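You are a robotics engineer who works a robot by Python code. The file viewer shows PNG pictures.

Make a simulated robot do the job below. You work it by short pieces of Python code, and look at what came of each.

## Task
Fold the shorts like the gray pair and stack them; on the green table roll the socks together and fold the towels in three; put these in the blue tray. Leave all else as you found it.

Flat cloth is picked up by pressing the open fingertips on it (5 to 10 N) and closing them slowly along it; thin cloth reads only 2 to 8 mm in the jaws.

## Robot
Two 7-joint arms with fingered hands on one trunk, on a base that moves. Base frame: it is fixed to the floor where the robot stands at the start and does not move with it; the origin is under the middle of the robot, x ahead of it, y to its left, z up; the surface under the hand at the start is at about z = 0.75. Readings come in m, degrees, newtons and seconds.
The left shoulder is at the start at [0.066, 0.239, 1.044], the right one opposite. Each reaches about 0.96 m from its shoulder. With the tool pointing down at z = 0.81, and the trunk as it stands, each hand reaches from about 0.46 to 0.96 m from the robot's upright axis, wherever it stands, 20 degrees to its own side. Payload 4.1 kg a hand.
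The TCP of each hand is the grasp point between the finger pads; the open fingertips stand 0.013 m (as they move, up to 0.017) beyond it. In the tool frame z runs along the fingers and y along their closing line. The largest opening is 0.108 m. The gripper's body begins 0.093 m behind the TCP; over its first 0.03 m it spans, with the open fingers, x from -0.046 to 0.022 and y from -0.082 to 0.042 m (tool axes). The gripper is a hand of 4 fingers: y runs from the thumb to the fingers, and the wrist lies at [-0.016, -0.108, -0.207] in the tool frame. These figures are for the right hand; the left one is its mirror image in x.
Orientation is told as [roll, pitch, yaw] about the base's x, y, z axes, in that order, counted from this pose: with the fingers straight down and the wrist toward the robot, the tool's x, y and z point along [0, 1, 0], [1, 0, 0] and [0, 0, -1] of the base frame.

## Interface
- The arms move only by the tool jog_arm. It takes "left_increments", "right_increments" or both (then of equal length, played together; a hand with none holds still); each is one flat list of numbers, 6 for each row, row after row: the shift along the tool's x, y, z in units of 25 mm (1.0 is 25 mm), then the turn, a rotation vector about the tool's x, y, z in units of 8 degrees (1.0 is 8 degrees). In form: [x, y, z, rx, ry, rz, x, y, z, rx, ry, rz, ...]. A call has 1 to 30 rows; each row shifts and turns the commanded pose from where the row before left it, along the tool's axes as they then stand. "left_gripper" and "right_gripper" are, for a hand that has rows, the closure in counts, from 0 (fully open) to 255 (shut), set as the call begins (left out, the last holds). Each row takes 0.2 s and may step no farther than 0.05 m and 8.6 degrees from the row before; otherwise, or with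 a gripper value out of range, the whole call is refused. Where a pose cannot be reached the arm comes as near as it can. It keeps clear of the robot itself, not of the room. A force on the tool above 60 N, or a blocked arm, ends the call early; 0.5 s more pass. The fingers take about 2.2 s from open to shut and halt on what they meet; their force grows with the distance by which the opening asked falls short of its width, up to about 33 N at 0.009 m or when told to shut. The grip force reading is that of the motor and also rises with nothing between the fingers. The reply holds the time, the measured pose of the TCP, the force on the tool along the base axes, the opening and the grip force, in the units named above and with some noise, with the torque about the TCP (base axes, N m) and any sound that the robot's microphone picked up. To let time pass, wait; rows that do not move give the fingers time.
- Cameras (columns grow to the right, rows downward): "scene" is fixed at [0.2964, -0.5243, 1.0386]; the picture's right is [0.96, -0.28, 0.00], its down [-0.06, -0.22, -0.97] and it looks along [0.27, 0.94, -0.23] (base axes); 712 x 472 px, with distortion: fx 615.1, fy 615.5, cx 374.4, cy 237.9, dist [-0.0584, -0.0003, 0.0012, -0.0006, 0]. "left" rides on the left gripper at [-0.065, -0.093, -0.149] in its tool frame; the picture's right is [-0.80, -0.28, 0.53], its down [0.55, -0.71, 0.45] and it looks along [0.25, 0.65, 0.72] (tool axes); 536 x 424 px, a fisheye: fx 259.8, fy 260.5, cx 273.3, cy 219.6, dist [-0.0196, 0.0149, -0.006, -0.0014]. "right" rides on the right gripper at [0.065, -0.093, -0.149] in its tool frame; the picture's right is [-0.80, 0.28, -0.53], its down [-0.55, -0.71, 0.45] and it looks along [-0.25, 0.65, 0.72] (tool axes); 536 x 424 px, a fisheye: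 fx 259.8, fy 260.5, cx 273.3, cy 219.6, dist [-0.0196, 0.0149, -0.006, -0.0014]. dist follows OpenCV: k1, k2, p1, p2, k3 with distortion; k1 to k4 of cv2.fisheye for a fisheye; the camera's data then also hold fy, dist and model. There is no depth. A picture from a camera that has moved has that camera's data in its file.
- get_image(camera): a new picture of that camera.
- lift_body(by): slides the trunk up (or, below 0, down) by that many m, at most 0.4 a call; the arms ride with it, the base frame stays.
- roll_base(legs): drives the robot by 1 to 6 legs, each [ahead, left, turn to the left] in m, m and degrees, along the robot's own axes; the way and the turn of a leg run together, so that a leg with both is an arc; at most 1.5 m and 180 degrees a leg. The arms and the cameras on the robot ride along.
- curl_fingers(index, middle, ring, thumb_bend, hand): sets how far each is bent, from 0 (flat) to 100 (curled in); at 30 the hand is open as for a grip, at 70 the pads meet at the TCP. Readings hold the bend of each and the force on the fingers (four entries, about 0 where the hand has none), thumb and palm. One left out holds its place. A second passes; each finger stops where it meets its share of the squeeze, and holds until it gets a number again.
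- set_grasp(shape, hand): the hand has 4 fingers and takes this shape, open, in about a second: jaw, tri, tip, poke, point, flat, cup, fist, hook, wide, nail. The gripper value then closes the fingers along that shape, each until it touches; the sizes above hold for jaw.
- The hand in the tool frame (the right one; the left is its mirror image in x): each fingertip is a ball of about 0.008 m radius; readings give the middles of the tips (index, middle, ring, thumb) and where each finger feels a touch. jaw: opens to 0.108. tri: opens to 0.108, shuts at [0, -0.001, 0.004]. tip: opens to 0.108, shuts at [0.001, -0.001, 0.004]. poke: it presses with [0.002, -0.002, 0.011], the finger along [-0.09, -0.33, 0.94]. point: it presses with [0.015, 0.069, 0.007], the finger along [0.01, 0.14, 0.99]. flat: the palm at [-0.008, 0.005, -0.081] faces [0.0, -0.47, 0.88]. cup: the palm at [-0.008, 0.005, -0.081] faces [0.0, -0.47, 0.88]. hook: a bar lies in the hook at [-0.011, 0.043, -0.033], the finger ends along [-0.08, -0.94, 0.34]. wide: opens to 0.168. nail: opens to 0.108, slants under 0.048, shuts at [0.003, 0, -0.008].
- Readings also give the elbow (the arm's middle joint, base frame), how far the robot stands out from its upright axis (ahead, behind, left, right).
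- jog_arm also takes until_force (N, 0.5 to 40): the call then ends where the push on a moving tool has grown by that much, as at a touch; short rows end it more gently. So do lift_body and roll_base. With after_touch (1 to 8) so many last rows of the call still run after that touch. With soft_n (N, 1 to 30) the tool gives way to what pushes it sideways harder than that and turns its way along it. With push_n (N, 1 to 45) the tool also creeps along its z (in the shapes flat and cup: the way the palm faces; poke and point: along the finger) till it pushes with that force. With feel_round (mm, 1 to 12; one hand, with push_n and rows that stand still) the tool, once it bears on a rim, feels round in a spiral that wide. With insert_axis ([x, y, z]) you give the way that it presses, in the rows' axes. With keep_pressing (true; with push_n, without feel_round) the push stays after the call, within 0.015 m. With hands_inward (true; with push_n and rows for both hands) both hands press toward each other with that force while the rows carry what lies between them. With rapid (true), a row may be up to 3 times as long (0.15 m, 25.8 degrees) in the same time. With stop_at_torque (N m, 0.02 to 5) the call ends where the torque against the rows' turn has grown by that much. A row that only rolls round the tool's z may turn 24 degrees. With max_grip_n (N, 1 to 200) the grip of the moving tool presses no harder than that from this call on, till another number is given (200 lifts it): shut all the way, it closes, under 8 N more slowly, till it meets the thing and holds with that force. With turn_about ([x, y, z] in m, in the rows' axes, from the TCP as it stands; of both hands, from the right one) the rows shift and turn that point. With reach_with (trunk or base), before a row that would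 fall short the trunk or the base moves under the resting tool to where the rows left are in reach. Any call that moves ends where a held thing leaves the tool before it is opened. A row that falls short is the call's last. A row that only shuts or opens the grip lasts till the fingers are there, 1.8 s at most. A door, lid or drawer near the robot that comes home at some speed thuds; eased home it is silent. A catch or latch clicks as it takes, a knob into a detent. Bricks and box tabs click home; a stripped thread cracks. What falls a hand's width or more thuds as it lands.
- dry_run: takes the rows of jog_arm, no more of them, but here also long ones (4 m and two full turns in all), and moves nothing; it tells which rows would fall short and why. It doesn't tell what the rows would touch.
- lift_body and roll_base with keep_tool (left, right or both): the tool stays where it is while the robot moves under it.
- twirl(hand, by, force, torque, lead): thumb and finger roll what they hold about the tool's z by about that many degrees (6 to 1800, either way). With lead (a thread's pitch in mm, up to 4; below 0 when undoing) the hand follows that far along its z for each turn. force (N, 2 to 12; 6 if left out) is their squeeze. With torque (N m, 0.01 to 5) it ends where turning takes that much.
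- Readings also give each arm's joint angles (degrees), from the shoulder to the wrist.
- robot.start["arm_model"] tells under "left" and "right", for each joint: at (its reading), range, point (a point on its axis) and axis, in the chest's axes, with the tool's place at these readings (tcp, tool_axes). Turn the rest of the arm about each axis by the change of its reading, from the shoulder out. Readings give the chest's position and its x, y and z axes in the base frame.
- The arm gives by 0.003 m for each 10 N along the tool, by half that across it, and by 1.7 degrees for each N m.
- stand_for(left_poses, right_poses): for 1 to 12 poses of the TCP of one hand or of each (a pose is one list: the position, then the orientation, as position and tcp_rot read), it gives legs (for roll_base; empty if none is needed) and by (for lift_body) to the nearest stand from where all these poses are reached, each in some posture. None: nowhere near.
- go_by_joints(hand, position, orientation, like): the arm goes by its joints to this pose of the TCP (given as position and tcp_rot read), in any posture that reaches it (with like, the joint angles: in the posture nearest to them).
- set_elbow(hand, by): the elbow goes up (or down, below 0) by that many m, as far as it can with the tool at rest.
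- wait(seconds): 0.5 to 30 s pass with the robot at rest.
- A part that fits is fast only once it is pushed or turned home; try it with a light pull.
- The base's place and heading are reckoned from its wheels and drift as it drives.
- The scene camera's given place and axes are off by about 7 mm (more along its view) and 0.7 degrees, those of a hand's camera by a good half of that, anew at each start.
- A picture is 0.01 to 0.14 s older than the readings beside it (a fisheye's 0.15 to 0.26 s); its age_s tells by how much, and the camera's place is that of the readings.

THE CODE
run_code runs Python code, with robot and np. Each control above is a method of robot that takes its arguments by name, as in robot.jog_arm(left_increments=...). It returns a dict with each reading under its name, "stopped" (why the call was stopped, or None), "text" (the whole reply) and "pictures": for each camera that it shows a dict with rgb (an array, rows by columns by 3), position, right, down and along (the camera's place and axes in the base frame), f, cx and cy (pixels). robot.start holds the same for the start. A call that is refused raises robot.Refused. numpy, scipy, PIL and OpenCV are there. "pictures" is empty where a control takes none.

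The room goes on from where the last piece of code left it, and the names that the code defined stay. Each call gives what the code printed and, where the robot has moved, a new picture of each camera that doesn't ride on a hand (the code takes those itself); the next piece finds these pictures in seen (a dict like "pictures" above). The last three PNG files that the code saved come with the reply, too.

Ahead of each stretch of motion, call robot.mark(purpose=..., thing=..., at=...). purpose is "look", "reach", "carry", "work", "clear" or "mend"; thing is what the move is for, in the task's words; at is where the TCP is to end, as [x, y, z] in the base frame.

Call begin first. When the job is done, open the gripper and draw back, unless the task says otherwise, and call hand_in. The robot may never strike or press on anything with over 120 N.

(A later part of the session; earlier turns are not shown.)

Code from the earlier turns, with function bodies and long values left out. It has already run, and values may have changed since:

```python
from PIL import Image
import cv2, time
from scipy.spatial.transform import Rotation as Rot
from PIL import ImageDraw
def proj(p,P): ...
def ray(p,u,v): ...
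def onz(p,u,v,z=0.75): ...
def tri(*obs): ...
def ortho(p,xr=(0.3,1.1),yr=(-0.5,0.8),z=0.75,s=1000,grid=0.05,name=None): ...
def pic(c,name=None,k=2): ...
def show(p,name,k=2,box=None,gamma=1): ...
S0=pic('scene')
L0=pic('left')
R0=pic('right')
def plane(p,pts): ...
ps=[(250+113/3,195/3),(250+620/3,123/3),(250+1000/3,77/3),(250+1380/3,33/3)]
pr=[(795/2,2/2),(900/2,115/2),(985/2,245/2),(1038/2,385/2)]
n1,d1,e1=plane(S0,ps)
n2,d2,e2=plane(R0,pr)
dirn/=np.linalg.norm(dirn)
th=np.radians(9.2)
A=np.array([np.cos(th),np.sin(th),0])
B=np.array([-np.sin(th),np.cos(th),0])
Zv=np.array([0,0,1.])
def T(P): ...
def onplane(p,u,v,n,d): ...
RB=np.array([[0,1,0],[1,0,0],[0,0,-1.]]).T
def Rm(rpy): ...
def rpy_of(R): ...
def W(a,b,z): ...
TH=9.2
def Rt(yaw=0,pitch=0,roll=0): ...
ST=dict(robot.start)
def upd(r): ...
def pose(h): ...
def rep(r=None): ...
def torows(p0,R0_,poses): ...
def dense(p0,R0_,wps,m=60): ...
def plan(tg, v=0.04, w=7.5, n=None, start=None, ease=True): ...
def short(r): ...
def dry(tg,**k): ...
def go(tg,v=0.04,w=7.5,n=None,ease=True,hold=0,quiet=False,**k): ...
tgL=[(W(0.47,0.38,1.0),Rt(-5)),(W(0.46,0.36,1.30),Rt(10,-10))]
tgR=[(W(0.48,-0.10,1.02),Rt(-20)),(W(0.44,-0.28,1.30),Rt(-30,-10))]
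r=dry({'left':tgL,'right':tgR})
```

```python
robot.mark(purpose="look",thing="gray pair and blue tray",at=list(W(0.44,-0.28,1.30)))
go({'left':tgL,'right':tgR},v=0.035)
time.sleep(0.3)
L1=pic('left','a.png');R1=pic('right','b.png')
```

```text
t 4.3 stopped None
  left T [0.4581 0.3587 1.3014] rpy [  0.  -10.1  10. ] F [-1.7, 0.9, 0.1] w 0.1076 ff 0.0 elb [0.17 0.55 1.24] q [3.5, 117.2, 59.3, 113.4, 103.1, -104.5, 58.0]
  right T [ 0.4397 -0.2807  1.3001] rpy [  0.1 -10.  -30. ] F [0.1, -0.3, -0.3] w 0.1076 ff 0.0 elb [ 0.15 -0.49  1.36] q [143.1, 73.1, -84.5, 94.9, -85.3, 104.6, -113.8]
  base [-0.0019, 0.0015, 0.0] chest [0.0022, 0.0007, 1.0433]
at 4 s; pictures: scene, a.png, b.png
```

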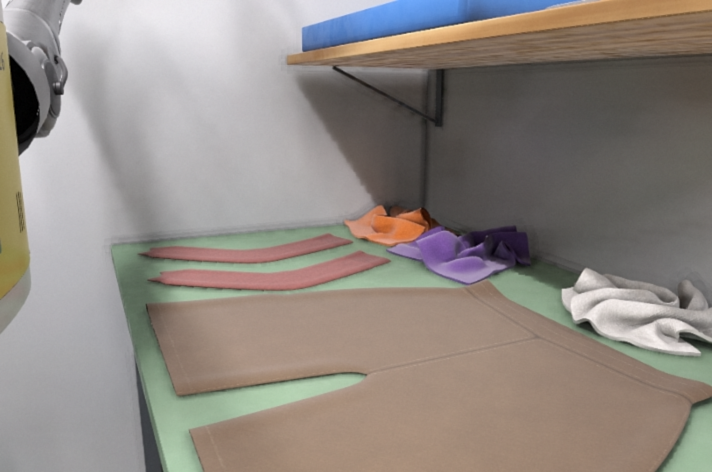

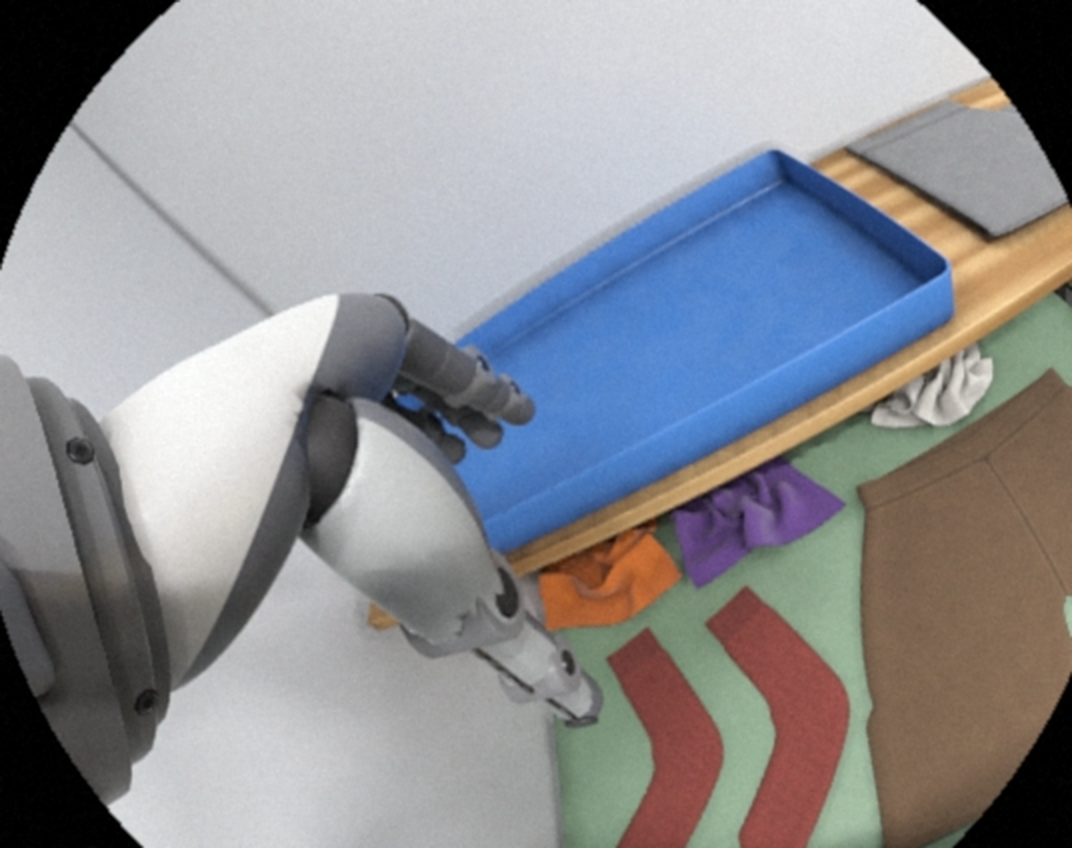

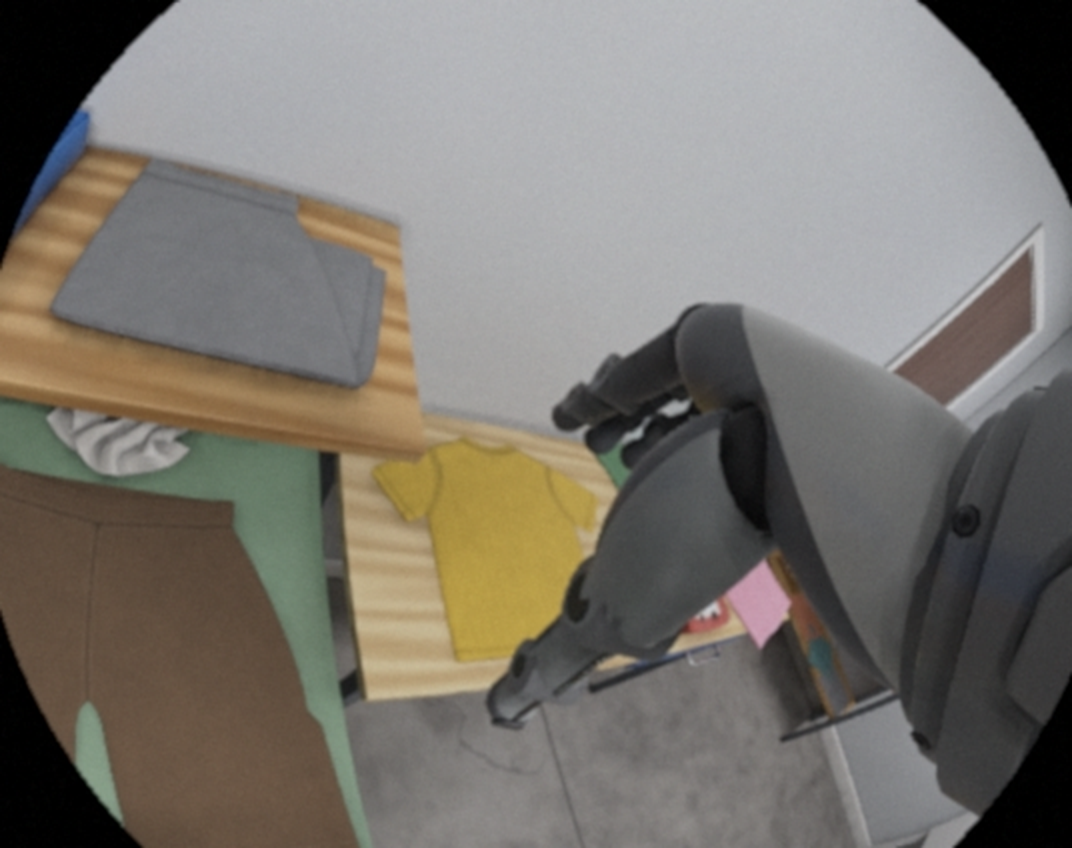

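```python
def ort(p,ar=(0.2,0.96),br=(-0.4,0.75),z=0.75,s=1200,grid=0.05,name=None,gamma=1,gain=1):
    xs=np.arange(ar[1],ar[0],-1/s);ys=np.arange(br[1],br[0],-1/s)
    XX,YY=np.meshgrid(xs,ys,indexing='ij')
    P=XX[...,None]*A+YY[...,None]*B+z*Zv
    uv=proj(p,P).astype(np.float32)
    im=cv2.remap(p['rgb'],uv[...,0],uv[...,1],cv2.INTER_CUBIC)
    if gamma!=1 or gain!=1: im=np.clip(255*gain*(im/255.)**gamma,0,255).astype(np.uint8)
    I=Image.fromarray(im)
    if grid:
        D=ImageDraw.Draw(I,'RGBA')
        for x in np.arange(np.ceil(ar[0]/grid-1e-6)*grid,ar[1]+1e-6,grid):
            r=(ar[1]-x)*s;D.line([(0,r),(I.width,r)],fill=(255,255,0,50));D.text((2,r),'%.2f'%x,fill=(255,255,0,255))
        for y in np.arange(np.ceil(br[0]/grid-1e-6)*grid,br[1]+1e-6,grid):
            c=(br[1]-y)*s;D.line([(c,0),(c,I.height)],fill=(255,255,0,50));D.text((c+2,2),'%.2f'%y,fill=(255,255,0,255))
    if name:I.save(name)
    return I
S1=pic('scene')
ort(R1,ar=(0.55,1.0),br=(-0.42,0.2),z=1.122,s=2200,name='a.png')
ort(L1,ar=(0.55,1.0),br=(-0.42,0.75),z=1.122,s=1200,name='b.png')
show(R1,'c.png',6,box=(0,60,230,240))
```

```text
at 4 s; pictures: a.png, b.png, c.png
```

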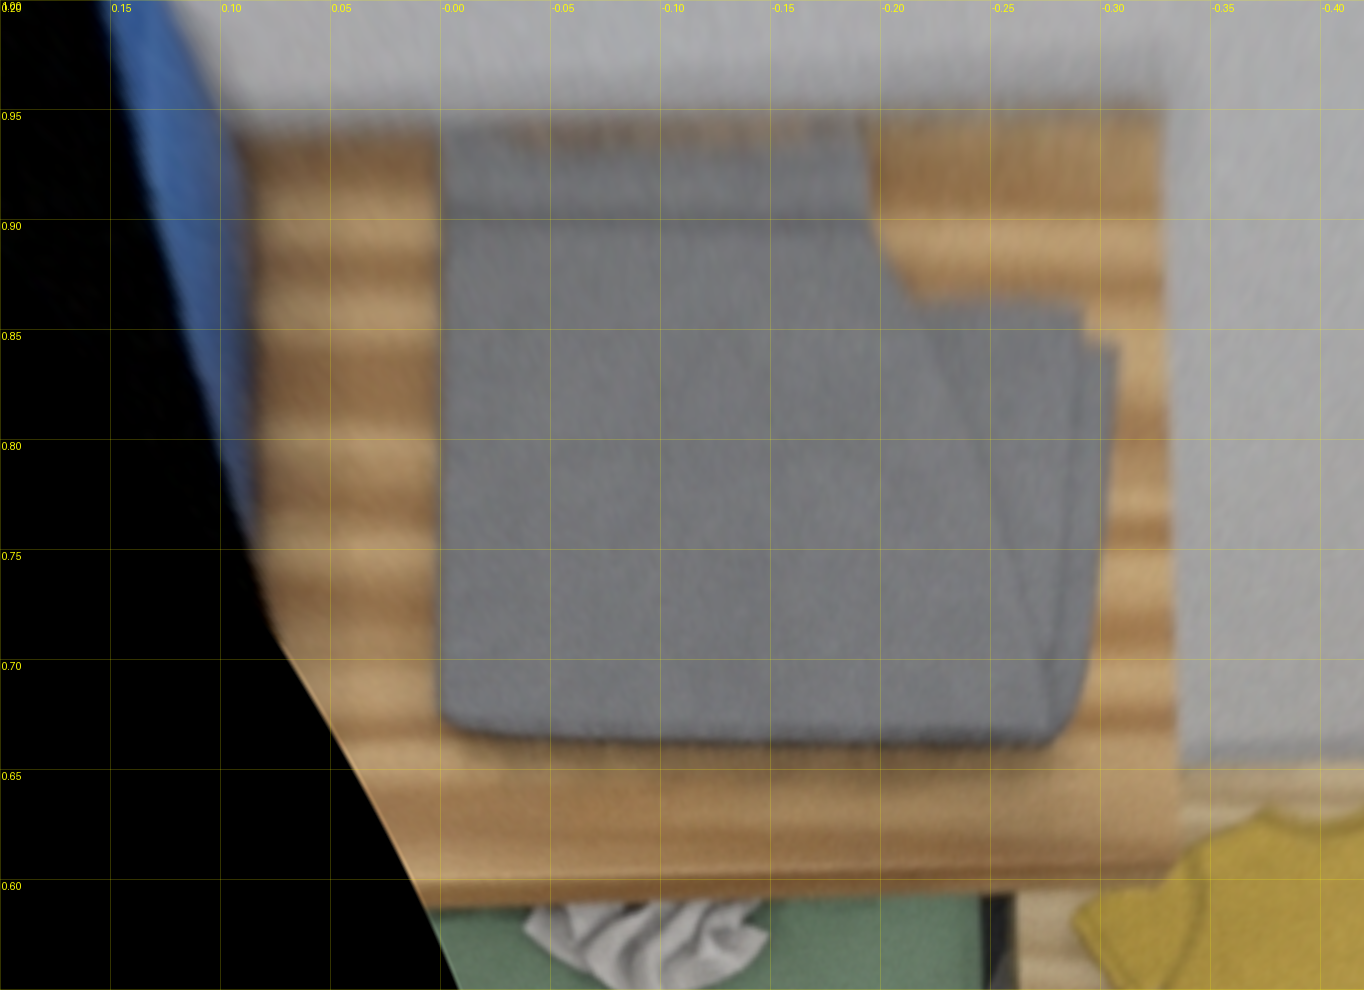

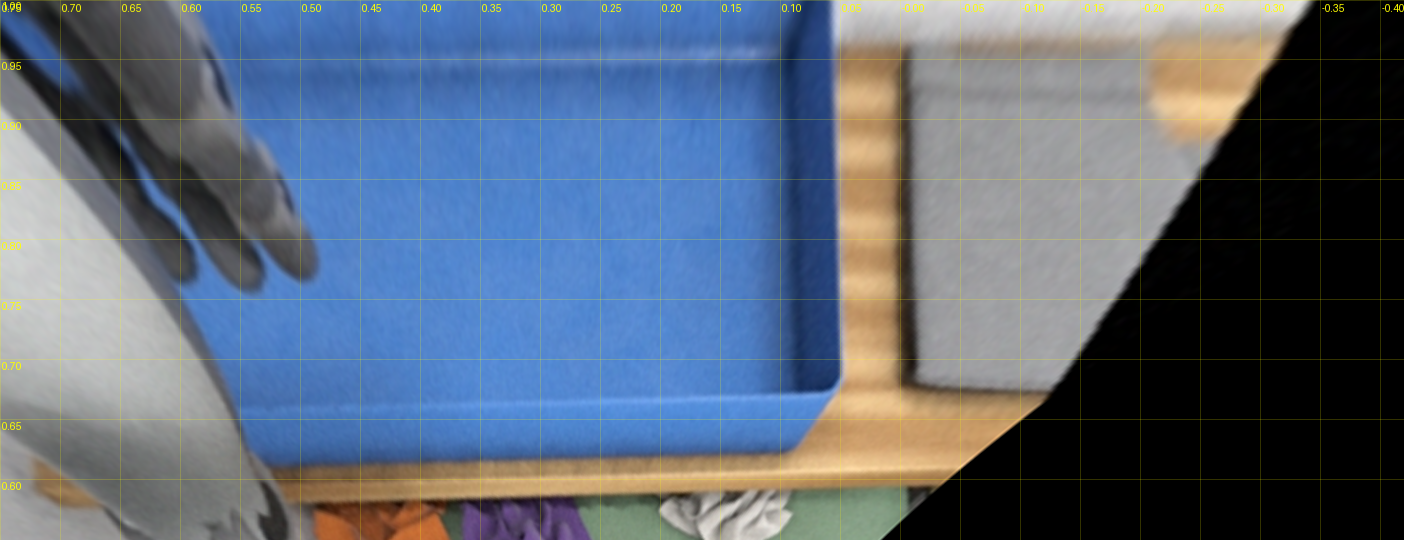

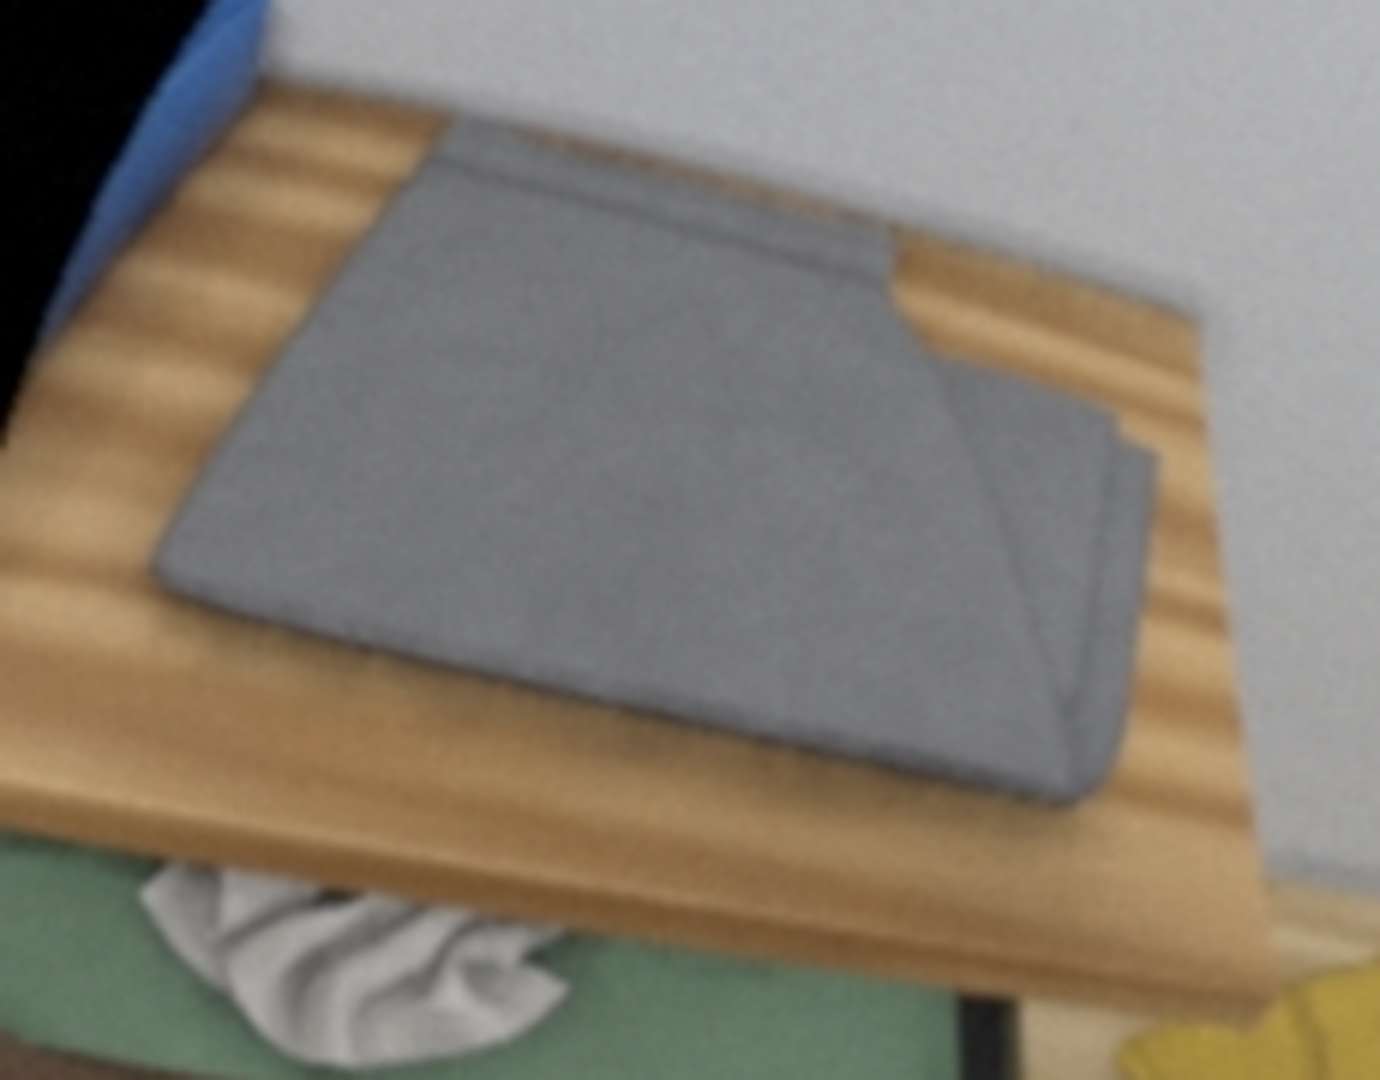

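```python
ort(R1,name='a.png',z=0.752);ort(L1,name='b.png',z=0.752);ort(S1,name='c.png',z=0.752)
```

```text
at 4 s; pictures: a.png, b.png, c.png
```

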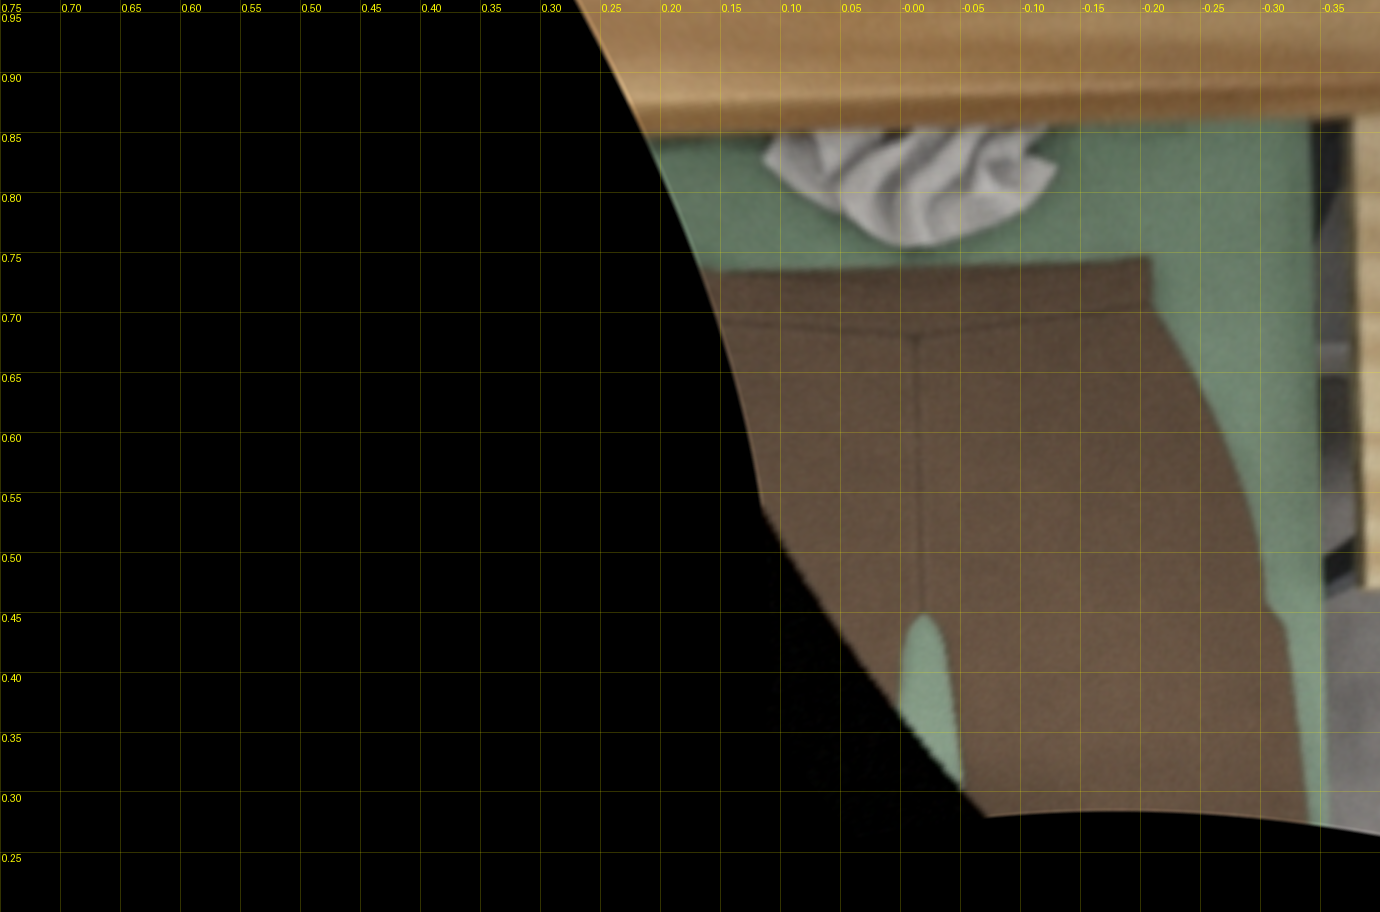

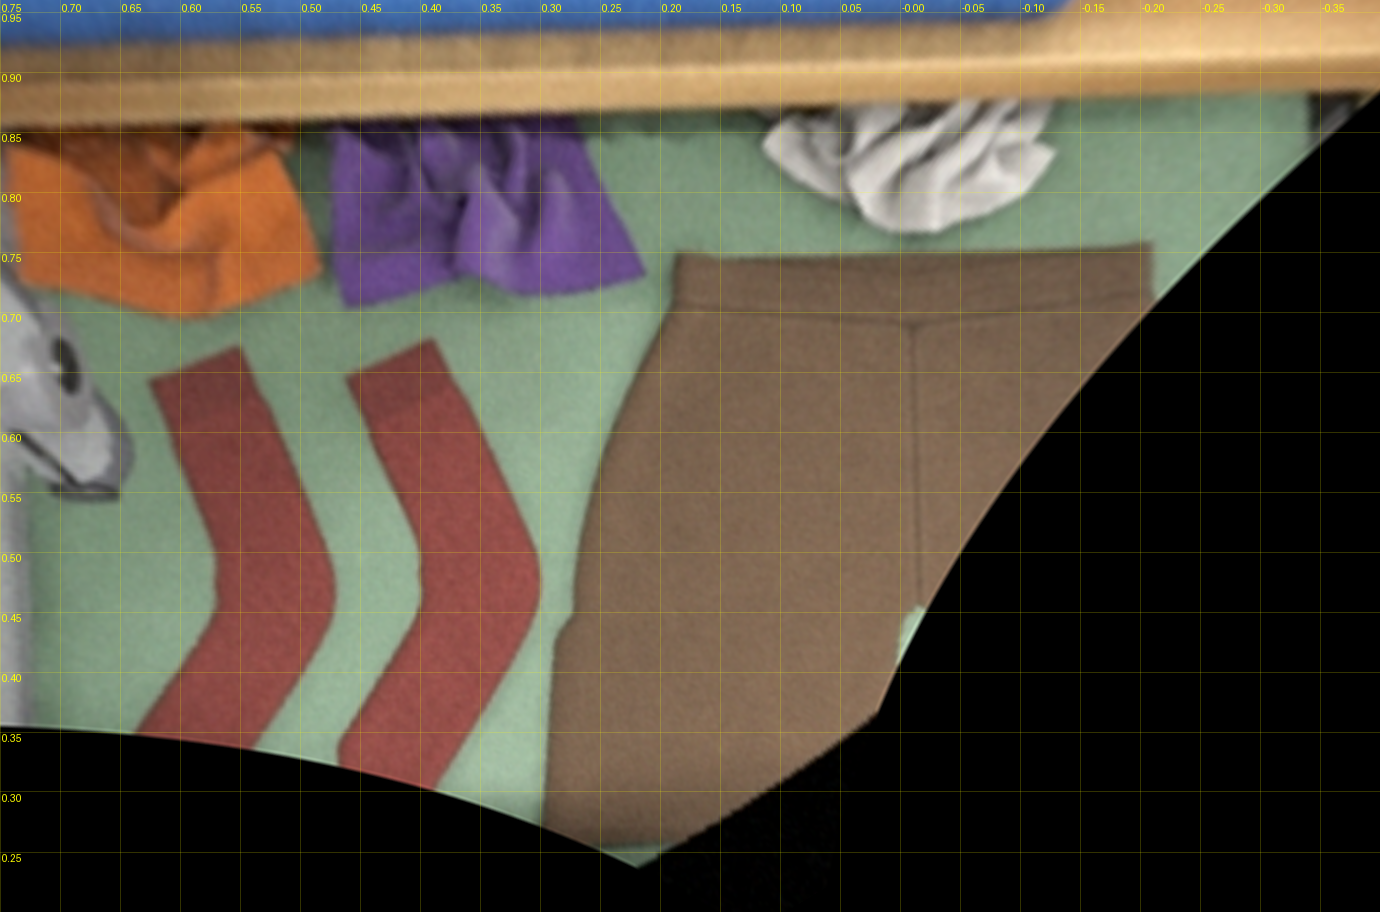

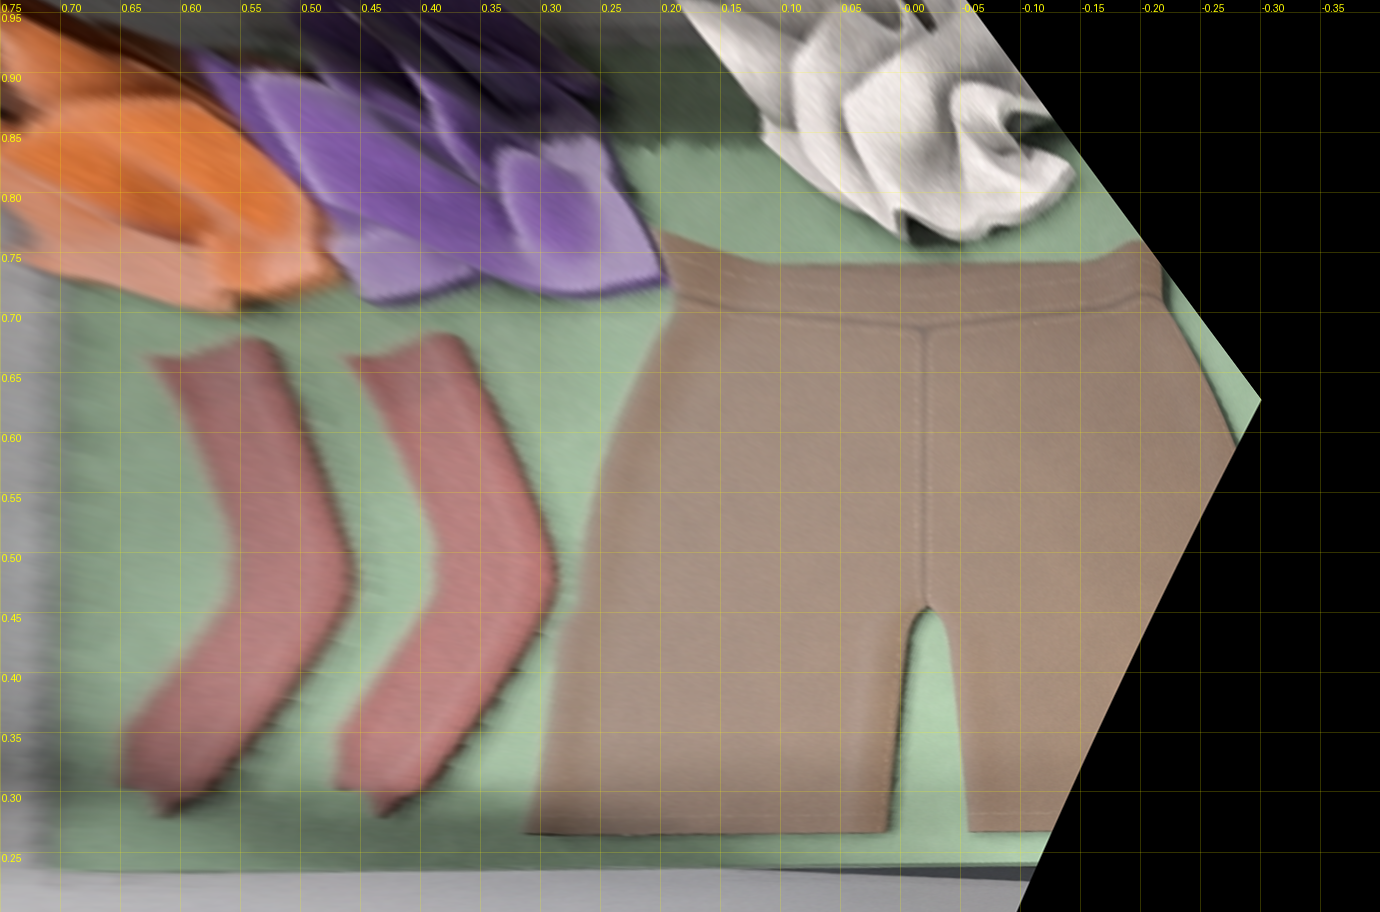

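```python
AM=robot.start['arm_model']
def rodr(ax,t):
    x,y,z=ax;K=np.array([[0,-z,y],[z,0,-x],[-y,x,0]]);return np.eye(3)+np.sin(t)*K+(1-np.cos(t))*K@K
MD={h:dict(at=np.array(AM[h]['at']),rng=np.array(AM[h]['range']),pt=np.array(AM[h]['point']),ax=np.array(AM[h]['axis'])/np.linalg.norm(AM[h]['axis'],axis=1)[:,None],tcp=np.array(AM[h]['tcp']),R=Rot.from_matrix(np.array(AM[h]['tool_axes']).T).as_matrix()) for h in ['left','right']}
def chest(): return np.array(ST['chest position'],float),np.array(ST['chest axes'],float).T
def fk(h,q,ch=None):
    m=MD[h];c,C=ch if ch else chest();R=C.copy();t=c.copy();pts=[];axs=[]
    for i in range(7):
        p=R@m['pt'][i]+t;ax=R@m['ax'][i];pts.append(p);axs.append(ax)
        Ri=rodr(ax,np.radians(q[i]-m['at'][i]));R=Ri@R;t=Ri@(t-p)+p
    return R@m['tcp']+t,R@m['R'],np.array(pts),np.array(axs)
def ik(h,q,p,R,ch=None,it=60,center=0.02):
    q=np.array(q,float);rng=MD[h]['rng'];mid=rng.mean(1);half=(rng[:,1]-rng[:,0])/2
    for k in range(it):
        x,X,pts,axs=fk(h,q,ch)
        e=np.concatenate([p-x,0.25*Rot.from_matrix(R@X.T).as_rotvec()])
        if np.linalg.norm(e)<3e-4 and k>2:break
        J=np.vstack([np.cross(axs,x-pts).T,0.25*axs.T])
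        u=(q-mid)/half
        wv=1/(1+20*np.clip((abs(u)-0.85)/0.15,0,1)**2)
        Jw=J*wv;Ji=Jw.T@np.linalg.inv(Jw@Jw.T+1e-4*np.eye(6))
        dq=wv*(Ji@e);N=np.eye(7)-np.linalg.pinv(J)@J
        dq+=N@(-center*u**5*5)
        dq*=min(1,0.25/abs(dq).max())
        q=np.clip(q+np.degrees(dq),rng[:,0]+1,rng[:,1]-1)
    return q,np.linalg.norm(e)
for h in ['left','right']:
    x,X,pts,axs=fk(h,ST[h+'_joint angles']);print(x-pose(h)[0],rpy_of(X),np.round(pts,3),ST[h+'_elbow'])
def body(h,q,ch=None):
    x,X,pts,axs=fk(h,q,ch);sg=1 if h=='right' else -1
    S=[]
    def seg(a,b,r,n,nm):
        for t in np.linspace(0,1,n):S.append((a+(b-a)*t,r,nm))
    seg(pts[1],pts[3],0.06,7,'upper');seg(pts[3],pts[5],0.052,8,'fore');S.append((pts[3],0.07,'elbow'));S.append((pts[5],0.058,'wrist'))
    tl=lambda v:x+X@(np.array(v)*[sg,1,1])
    seg(pts[5],tl([-0.014,-0.06,-0.14]),0.048,3,'wr2');S.append((tl([0.06,-0.093,-0.149]),0.025,'cam'))
    seg(tl([-0.013,-0.04,-0.12]),tl([-0.013,0.025,-0.085]),0.036,3,'palm')
    seg(tl([-0.01,0.04,-0.07]),tl([-0.01,0.045,-0.02]),0.025,2,'fing');seg(tl([-0.005,-0.04,-0.08]),tl([-0.005,-0.045,-0.02]),0.016,2,'thumb')
    return S
def boxd(p,lo,hi): return np.linalg.norm(np.maximum(np.maximum(np.array(lo)-p,p-np.array(hi)),0))
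def clear(S):
    best=(9,'')
    for p,r,nm in S:
        t=T(p)
        for d,w in [(boxd(t,[0.60,-0.335,1.097],[0.95,0.75,1.122]),'shelf'),(boxd(t,[0.62,0.08,1.12],[0.95,0.72,1.175]) if nm not in('fing','thumb') else 9,'tray'),(0.725-t[1],'lwall'),(0.937-t[0],'bwall'),(boxd(t,[0.237,-0.355,0.7],[0.94,0.73,0.75]) if nm not in('fing','thumb') else 9,'table')]:
            if d-r<best[0]:best=(round(d-r,3),nm+'-'+w)
    return best
def chest_at(a,b,hd,z): return W(a,b,z),Rot.from_euler('z',hd+TH,degrees=True).as_matrix()
def sim(tg,q0=None,ch=None,start=None,m=6,verbose=True):
    q={h:np.array((q0 or {}).get(h,ST[h+'_joint angles']),float) for h in ['left','right']}
    D={h:dense(*(start[h] if start else fk(h,q[h],ch)[:2]),tg[h],m=m) for h in tg}
    n=len(list(D.values())[0][0]);worst={h:(9,'') for h in tg};err={h:0 for h in tg};mut=(9,'')
    for i in range(n):
        for h in tg:
            q[h],e=ik(h,q[h],D[h][0][i],D[h][1][i],ch);err[h]=max(err[h],e)
        SS={h:body(h,q[h],ch) for h in q}
        for h in tg:
            c=clear(SS[h])
            if c[0]<worst[h][0]:worst[h]=c+(round(i/m,1),)
        Pl=np.array([s[0] for s in SS['left']]);Pr=np.array([s[0] for s in SS['right']])
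        dd=np.linalg.norm(Pl[:,None]-Pr[None],axis=2)-np.array([s[1] for s in SS['left']])[:,None]-np.array([s[1] for s in SS['right']])[None]
        k=np.unravel_index(dd.argmin(),dd.shape)
        if dd.min()<mut[0]:mut=(round(dd.min(),3),SS['left'][k[0]][2]+'/'+SS['right'][k[1]][2],round(i/m,1))
        if verbose>1 and i%m==0: print(i//m,{h:(np.round(q[h]).astype(int).tolist(),np.round(T(fk(h,q[h],ch)[2][3]),2).tolist()) for h in tg})
    if verbose: print('err',{h:round(e,4) for h,e in err.items()},'clear',worst,'mutual',mut)
    return q,err,worst,mut
# overlay of the model on the first scene picture
qs={h:robot.start[h+'_joint angles'] for h in ['left','right']}
I=Image.fromarray(S0['rgb']).resize((1424,944));Dd=ImageDraw.Draw(I)
for h in qs:
    for p,r,nm in body(h,qs[h]):
        u,v=proj(S0,p)*2;z=(p-S0['position'])@S0['along'];rr=r/z*615*2
        if z>0.1 and u>-2000:Dd.ellipse([u-rr,v-rr,u+rr,v+rr],outline=(255,0,0))
I.save('a.png')
```

```text
[-0.00410542 -0.00266175  0.00299666] [  0.08975934 -10.39702283  19.16486546] [[0.069 0.164 1.044]
 [0.07  0.238 1.044]
 [0.069 0.34  1.097]
 [0.08  0.565 1.244]
 [0.131 0.51  1.325]
 [0.25  0.392 1.488]
 [0.288 0.406 1.451]] [0.082, 0.567, 1.243]
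[-0.00426347 -0.00217954  0.00153227] [  0.27972144 -10.16615153 -20.73923263] [[ 0.069 -0.167  1.043]
 [ 0.082 -0.229  1.081]
 [ 0.121 -0.305  1.158]
 [ 0.224 -0.458  1.355]
 [ 0.276 -0.393  1.426]
 [ 0.335 -0.174  1.486]
 [ 0.372 -0.188  1.449]] [0.225, -0.457, 1.355]
at 4 s; pictures: a.png
```

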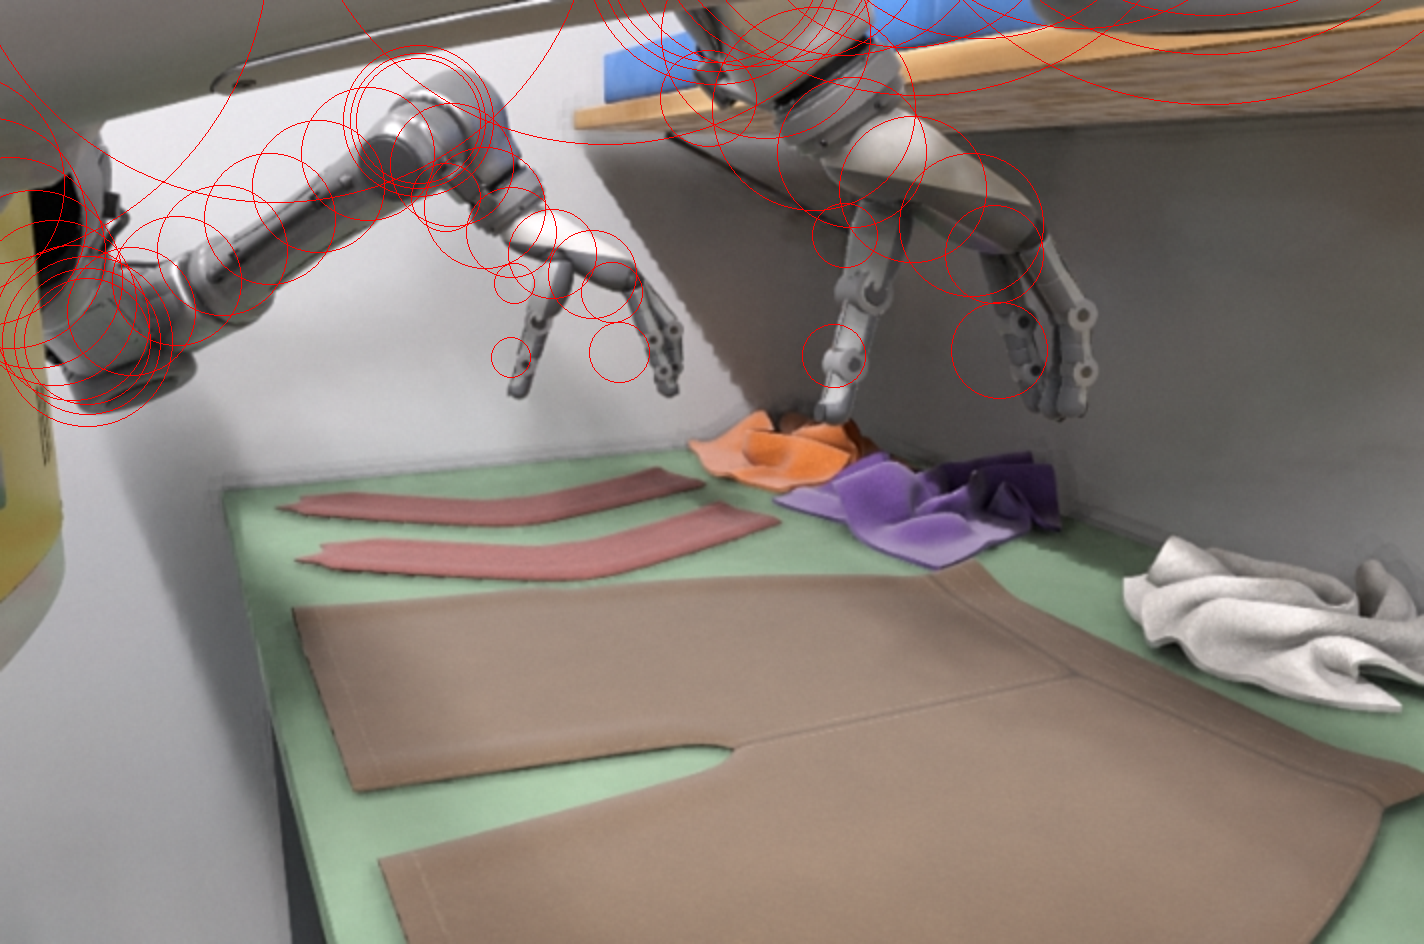

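```python
_body=body
def body(h,q,ch=None):
    S=_body(h,q,ch);pts=fk(h,q,ch)[2];S.append((pts[6]+(pts[5]-pts[6])*0.3,0.06,'wrist'));return S
def foldpath(Ly0,Ly1,Ry0,Ry1):
    L=[];Rr=[]
    for f in np.linspace(0,1,7):
        ph=f*np.pi
        L.append((W(0.295,-0.022+0.30*np.cos(ph),0.765+0.19*np.sin(ph)),Rt(Ly0+(Ly1-Ly0)*f,-15*np.sin(ph),15*f)))
        Rr.append((W(0.70,-0.013+0.175*np.cos(ph),0.765+0.115*np.sin(ph)),Rt(Ry0+(Ry1-Ry0)*f,-40*min(1,f*3),0)))
    return L,Rr
t0=time.time()
qL0=robot.start['left_joint angles'];qR0=robot.start['right_joint angles']
for (a,b,hd,z) in [(-0.05,-0.05,0,1.1),(-0.05,-0.1,15,1.1),(-0.1,-0.1,25,1.1),(-0.05,-0.15,30,1.1),(-0.1,-0.05,15,1.15),(-0.05,-0.1,15,1.2),(-0.05,-0.15,30,1.2),(-0.1,-0.15,35,1.15)]:
    ch=chest_at(a,b,hd,z)
    L,Rr=foldpath(-30,-60,45,45)
    q={'left':ik('left',qL0,*L[0],ch,it=150)[0],'right':ik('right',qR0,*Rr[0],ch,it=150)[0]}
    print((a,b,hd,z));sim({'left':L[1:],'right':Rr[1:]},q0=q,ch=ch,m=2)
print(time.time()-t0)
```

```text
(-0.05, -0.05, 0, 1.1)
err {'left': np.float64(0.5109), 'right': np.float64(0.0002)} clear {'left': (np.float64(0.063), 'palm-table', 0.0), 'right': (np.float64(0.035), 'wrist-table', 6.0)} mutual (np.float64(0.124), 'fing/cam', 3.0)
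(-0.05, -0.1, 15, 1.1)
err {'left': np.float64(0.0935), 'right': np.float64(0.0003)} clear {'left': (np.float64(0.064), 'palm-table', 0.0), 'right': (np.float64(0.035), 'wrist-table', 6.0)} mutual (np.float64(0.052), 'wrist/upper', 5.0)
(-0.1, -0.1, 25, 1.1)
err {'left': np.float64(0.0336), 'right': np.float64(0.0002)} clear {'left': (np.float64(0.056), 'elbow-table', 4.0), 'right': (np.float64(0.035), 'wrist-table', 6.0)} mutual (np.float64(0.043), 'wrist/upper', 5.5)
(-0.05, -0.15, 30, 1.1)
err {'left': np.float64(0.065), 'right': np.float64(0.0002)} clear {'left': (np.float64(0.04), 'elbow-table', 4.0), 'right': (np.float64(0.018), 'elbow-shelf', 1.0)} mutual (np.float64(0.038), 'wrist/upper', 5.5)
(-0.1, -0.05, 15, 1.15)
err {'left': np.float64(0.0593), 'right': np.float64(0.0002)} clear {'left': (np.float64(0.064), 'palm-table', 0.0), 'right': (np.float64(0.035), 'wrist-table', 6.0)} mutual (np.float64(0.062), 'wrist/upper', 5.0)
(-0.05, -0.1, 15, 1.2)
err {'left': np.float64(0.0569), 'right': np.float64(0.0002)} clear {'left': (np.float64(0.064), 'palm-table', 0.0), 'right': (np.float64(0.035), 'wrist-table', 6.0)} mutual (np.float64(0.099), 'wrist/upper', 5.0)
(-0.05, -0.15, 30, 1.2)
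err {'left': np.float64(0.0299), 'right': np.float64(0.0007)} clear {'left': (np.float64(0.064), 'palm-table', 0.0), 'right': (np.float64(0.015), 'fore-shelf', 0.0)} mutual (np.float64(0.094), 'wrist/upper', 5.0)
(-0.1, -0.15, 35, 1.15)
err {'left': np.float64(0.0002), 'right': np.float64(0.0002)} clear {'left': (np.float64(0.064), 'palm-table', 0.0), 'right': (np.float64(0.032), 'fore-shelf', 0.0)} mutual (np.float64(0.066), 'wrist/upper', 5.0)
1.5694632530212402
at 4 s; pictures: none, as the robot has not moved
```

```python
def margin(h,q):
    r=MD[h]['rng'];return np.minimum(q-r[:,0],r[:,1]-q).min()
def trace(h,P,ch,q0):
    q,e=ik(h,q0,*P[0],ch,it=150);out=[q];E=e
    Pp,Q=dense(*P[0],P[1:],m=2)
    for p,R in zip(Pp[1:],Q[1:]):
        q,e=ik(h,q,p,R,ch);out.append(q);E=max(E,e)
    return np.array(out),E
res=[]
for a in [-0.1,-0.15,-0.2]:
  for b in [0.0,-0.08,-0.16]:
    for hd in [0,12,25]:
      for z in [1.1,1.2]:
        ch=chest_at(a,b,hd,z);bl=(-9,);br=(-9,)
        for y0,y1 in [(0,-45),(-30,-60),(-60,-90),(0,-90)]:
            L,_=foldpath(y0,y1,0,0);qs_,E=trace('left',L,ch,qL0)
            sc=min(margin('left',q) for q in qs_) if E<0.002 else -E
            if sc>bl[0]:bl=(round(sc,2),y0,y1)
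        for y0,y1 in [(20,0),(45,20),(60,45)]:
            _,Rr=foldpath(0,0,y0,y1);qs_,E=trace('right',Rr,ch,qR0)
            sc=min(margin('right',q) for q in qs_) if E<0.002 else -E
            if sc>br[0]:br=(round(sc,2),y0,y1,float(min(clear(body('right',q,ch))[0] for q in qs_)))
        res.append((min(bl[0],br[0]),(a,b,hd,z),bl,br))
res.sort(key=lambda x:-x[0])
for x in res[:20]:print(x)
```

```text
(np.float64(-0.0), (-0.1, -0.08, 25, 1.1), (np.float64(3.39), -60, -90), (np.float64(-0.0), 45, 20, 0.035))
(np.float64(-0.01), (-0.1, -0.16, 25, 1.1), (np.float64(3.72), -60, -90), (np.float64(-0.01), 20, 0, 0.036))
(np.float64(-0.01), (-0.1, -0.16, 25, 1.2), (np.float64(6.4), -60, -90), (np.float64(-0.01), 20, 0, 0.036))
(np.float64(-0.02), (-0.1, 0.0, 25, 1.1), (np.float64(-0.02), -60, -90), (np.float64(1.22), 45, 20, 0.035))
(np.float64(-0.02), (-0.1, -0.08, 12, 1.2), (np.float64(-0.02), -60, -90), (np.float64(-0.02), 20, 0, 0.037))
(np.float64(-0.02), (-0.1, -0.08, 25, 1.2), (np.float64(6.69), -60, -90), (np.float64(-0.02), 45, 20, 0.035))
(np.float64(-0.02), (-0.15, -0.16, 25, 1.1), (np.float64(12.95), -60, -90), (np.float64(-0.02), 20, 0, 0.036))
(np.float64(-0.03), (-0.15, 0.0, 25, 1.1), (np.float64(-0.03), 0, -90), (np.float64(-0.03), 45, 20, 0.035))
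(np.float64(-0.03), (-0.15, -0.08, 12, 1.1), (np.float64(2.65), -60, -90), (np.float64(-0.03), 20, 0, 0.036))
(np.float64(-0.03), (-0.15, -0.08, 25, 1.1), (np.float64(8.22), -60, -90), (np.float64(-0.03), 20, 0, 0.037))
(np.float64(-0.03), (-0.2, -0.08, 25, 1.1), (np.float64(8.42), 0, -90), (np.float64(-0.03), 20, 0, 0.037))
(np.float64(-0.04), (-0.1, 0.0, 12, 1.1), (np.float64(-0.04), -60, -90), (np.float64(-0.03), 45, 20, 0.034))
(np.float64(-0.04), (-0.1, 0.0, 12, 1.2), (np.float64(-0.01), -30, -60), (np.float64(-0.04), 45, 20, 0.035))
(np.float64(-0.04), (-0.1, -0.08, 12, 1.1), (np.float64(-0.04), -60, -90), (np.float64(-0.02), 20, 0, 0.036))
(np.float64(-0.04), (-0.15, 0.0, 0, 1.1), (np.float64(-0.03), -60, -90), (np.float64(-0.04), 20, 0, 0.038))
(np.float64(-0.04), (-0.15, 0.0, 12, 1.1), (np.float64(2.46), -60, -90), (np.float64(-0.04), 20, 0, 0.038))
(np.float64(-0.04), (-0.15, -0.08, 25, 1.2), (np.float64(6.25), 0, -90), (np.float64(-0.04), 20, 0, 0.036))
(np.float64(-0.04), (-0.15, -0.16, 25, 1.2), (np.float64(15.33), -60, -90), (np.float64(-0.04), 20, 0, 0.036))
(np.float64(-0.04), (-0.2, 0.0, 12, 1.1), (np.float64(8.26), -60, -90), (np.float64(-0.04), 20, 0, 0.038))
(np.float64(-0.04), (-0.2, -0.08, 25, 1.2), (np.float64(3.67), 0, -90), (np.float64(-0.04), 20, 0, 0.035))
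at 4 s; pictures: none, as the robot has not moved
```

```python
def foldpath(Ly0,Ly1,Ry0,Ry1,aL=0.30,aR=0.68):
    L=[];Rr=[]
    for f in np.linspace(0,1,7):
        ph=f*np.pi
        L.append((W(aL,-0.022+0.295*np.cos(ph),0.765+0.19*np.sin(ph)),Rt(Ly0+(Ly1-Ly0)*f,-5*np.sin(ph),15*f)))
        Rr.append((W(aR,-0.013+0.185*np.cos(ph),0.765+0.115*np.sin(ph)),Rt(Ry0+(Ry1-Ry0)*f,-35*min(1,f*3),0)))
    return L,Rr
res=[]
for a in [-0.06,-0.1,-0.14]:
  for b in [-0.02,-0.1,-0.18]:
    for hd in [15,25,35]:
      for z in [1.08,1.16]:
        ch=chest_at(a,b,hd,z);bl=(-9,);br=(-9,)
        for y0,y1 in [(-45,-60),(-60,-90),(-90,-90)]:
            L,_=foldpath(y0,y1,0,0);qs_,E=trace('left',L,ch,qL0)
            sc=min(margin('left',q) for q in qs_) if E<0.002 else -E
            if sc>bl[0]:bl=(round(float(sc),2),y0,y1)
        for y0,y1 in [(10,10),(45,30),(70,50)]:
            _,Rr=foldpath(0,0,y0,y1);qs_,E=trace('right',Rr,ch,qR0)
            sc=min(margin('right',q) for q in qs_) if E<0.002 else -E
            if sc>br[0]:br=(round(float(sc),2),y0,y1,float(min(clear(body('right',q,ch))[0] for q in qs_)))
        res.append((min(bl[0],br[0]),(a,b,hd,z),bl,br))
res.sort(key=lambda x:-x[0])
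for x in res[:16]:print(x)
```

```text
(5.56, (-0.06, -0.1, 35, 1.08), (6.05, -60, -90), (5.56, 45, 30, 0.004))
(5.32, (-0.1, -0.1, 25, 1.08), (12.25, -90, -90), (5.32, 45, 30, 0.047))
(5.24, (-0.1, -0.1, 35, 1.08), (5.65, -60, -90), (5.24, 45, 30, 0.047))
(4.32, (-0.1, -0.18, 35, 1.08), (15.86, -90, -90), (4.32, 45, 30, 0.047))
(3.68, (-0.1, -0.02, 25, 1.08), (3.68, -60, -90), (8.3, 45, 30, 0.047))
(3.6, (-0.06, -0.1, 25, 1.08), (4.86, -90, -90), (3.6, 45, 30, 0.044))
(3.54, (-0.1, -0.1, 35, 1.16), (3.54, -60, -90), (5.48, 45, 30, 0.031))
(3.42, (-0.06, -0.02, 25, 1.08), (3.42, -90, -90), (6.75, 45, 30, 0.042))
(3.27, (-0.14, -0.1, 35, 1.08), (4.86, -60, -90), (3.27, 45, 30, 0.047))
(3.1, (-0.06, -0.1, 25, 1.16), (4.79, -90, -90), (3.1, 45, 30, 0.035))
(1.7, (-0.06, -0.18, 25, 1.08), (3.61, -90, -90), (1.7, 45, 30, 0.047))
(1.01, (-0.06, -0.1, 35, 1.16), (4.49, -60, -90), (1.01, 45, 30, 0.003))
(1.0, (-0.06, -0.18, 35, 1.08), (11.27, -90, -90), (1.0, 45, 30, 0.005))
(-0.0, (-0.06, -0.02, 25, 1.16), (-0.0, -60, -90), (6.23, 45, 30, 0.028))
(-0.0, (-0.1, -0.1, 25, 1.16), (11.13, -90, -90), (-0.0, 45, 30, 0.046))
(-0.0, (-0.1, -0.18, 35, 1.16), (14.18, -90, -90), (-0.0, 45, 30, 0.041))
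at 4 s; pictures: none, as the robot has not moved
```

```python
for z in [1.043,1.08]:
  for st_ in [(-0.09,-0.08,27),(-0.1,-0.07,25),(-0.11,-0.08,28)]:
    ch=chest_at(*st_,z);L,Rr=foldpath(-80,-90,45,30)
    a1,E1=trace('left',L,ch,qL0);a2,E2=trace('right',Rr,ch,qR0)
    print(z,st_,round(E1,4),round(E2,4),min(margin('left',q) for q in a1).round(1),min(margin('right',q) for q in a2).round(1))
    sim({'left':L[1:],'right':Rr[1:]},q0={'left':a1[0],'right':a2[0]},ch=ch,m=2)
def leg_to(a,b,hd):
    x,y,h=ST['robot x, y, heading'];d=W(a,b,0)[:2]-[x,y];hr=np.radians(h)
    d=np.array([[np.cos(hr),np.sin(hr)],[-np.sin(hr),np.cos(hr)]])@d
    t=np.radians(hd+TH-h)
    if abs(t)>1e-4:
        V=np.array([[np.sin(t)/t,-(1-np.cos(t))/t],[(1-np.cos(t))/t,np.sin(t)/t]]);d=np.linalg.solve(V,d)
    return [float(d[0]),float(d[1]),float(np.degrees(t))]
print(leg_to(-0.1,-0.075,26))
robot.mark(purpose="reach",thing="shorts",at=list(W(0.68,0.17,0.77)))
rep(robot.roll_base(legs=[leg_to(-0.1,-0.075,26)]))
print(T(list(ST['robot x, y, heading'][:2])+[0]))
L2=pic('left');R2=pic('right')
ort(L2,name='a.png',z=0.752);ort(R2,name='b.png',z=0.752)
```

```text
1.043 (-0.09, -0.08, 27) 0.0 0.0001 10.1 11.6
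err {'left': np.float64(0.0), 'right': np.float64(0.0001)} clear {'left': (np.float64(0.064), 'palm-table', 0.0), 'right': (np.float64(0.047), 'wr2-table', 6.0)} mutual (np.float64(0.069), 'palm/fore', 6.0)
1.043 (-0.1, -0.07, 25) 0.0 0.0002 10.4 7.6
err {'left': np.float64(0.0), 'right': np.float64(0.0001)} clear {'left': (np.float64(0.064), 'palm-table', 0.0), 'right': (np.float64(0.047), 'wr2-table', 6.0)} mutual (np.float64(0.067), 'palm/fore', 6.0)
1.043 (-0.11, -0.08, 28) 0.0 0.0002 9.2 7.4
err {'left': np.float64(0.0), 'right': np.float64(0.0001)} clear {'left': (np.float64(0.064), 'palm-table', 0.0), 'right': (np.float64(0.047), 'wr2-table', 6.0)} mutual (np.float64(0.067), 'palm/fore', 6.0)
1.08 (-0.09, -0.08, 27) 0.0 0.0002 8.9 8.6
err {'left': np.float64(0.0), 'right': np.float64(0.0001)} clear {'left': (np.float64(0.064), 'palm-table', 0.0), 'right': (np.float64(0.047), 'wr2-table', 6.0)} mutual (np.float64(0.065), 'palm/fore', 6.0)
1.08 (-0.1, -0.07, 25) 0.0 0.0002 9.2 7.1
err {'left': np.float64(0.0), 'right': np.float64(0.0002)} clear {'left': (np.float64(0.064), 'palm-table', 0.0), 'right': (np.float64(0.047), 'wr2-table', 6.0)} mutual (np.float64(0.063), 'palm/fore', 6.0)
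1.08 (-0.11, -0.08, 28) 0.0 0.0003 8.0 6.8
err {'left': np.float64(0.0), 'right': np.float64(0.0002)} clear {'left': (np.float64(0.064), 'palm-table', 0.0), 'right': (np.float64(0.047), 'wr2-table', 6.0)} mutual (np.float64(0.063), 'palm/fore', 6.0)
[-0.11025165073288476, -0.06257079100188048, 35.2]
t 6.4 stopped None
  left T [0.0826 0.4786 1.3006] rpy [  0.1 -10.   44. ] F [-1.0, -1.9, -0.2] w 0.1076 ff 0.1 elb [-0.26  0.47  1.24] q [3.4, 117.1, 59.2, 113.4, 103.1, -104.5, 58.0]
  right T [ 0.4248 -0.0626  1.2991] rpy [ 0.1 -9.9  4. ] F [1.0, -0.3, -0.6] w 0.1076 ff 0.0 elb [ 0.3  -0.4   1.36] q [143.0, 73.1, -84.5, 94.8, -85.3, 104.6, -113.9]
  base [-0.0845, -0.0873, 34.2] chest [-0.0827, -0.0886, 1.0432]
[-0.09737064 -0.07266704  0.        ]
at 6 s; pictures: scene, a.png, b.png
```

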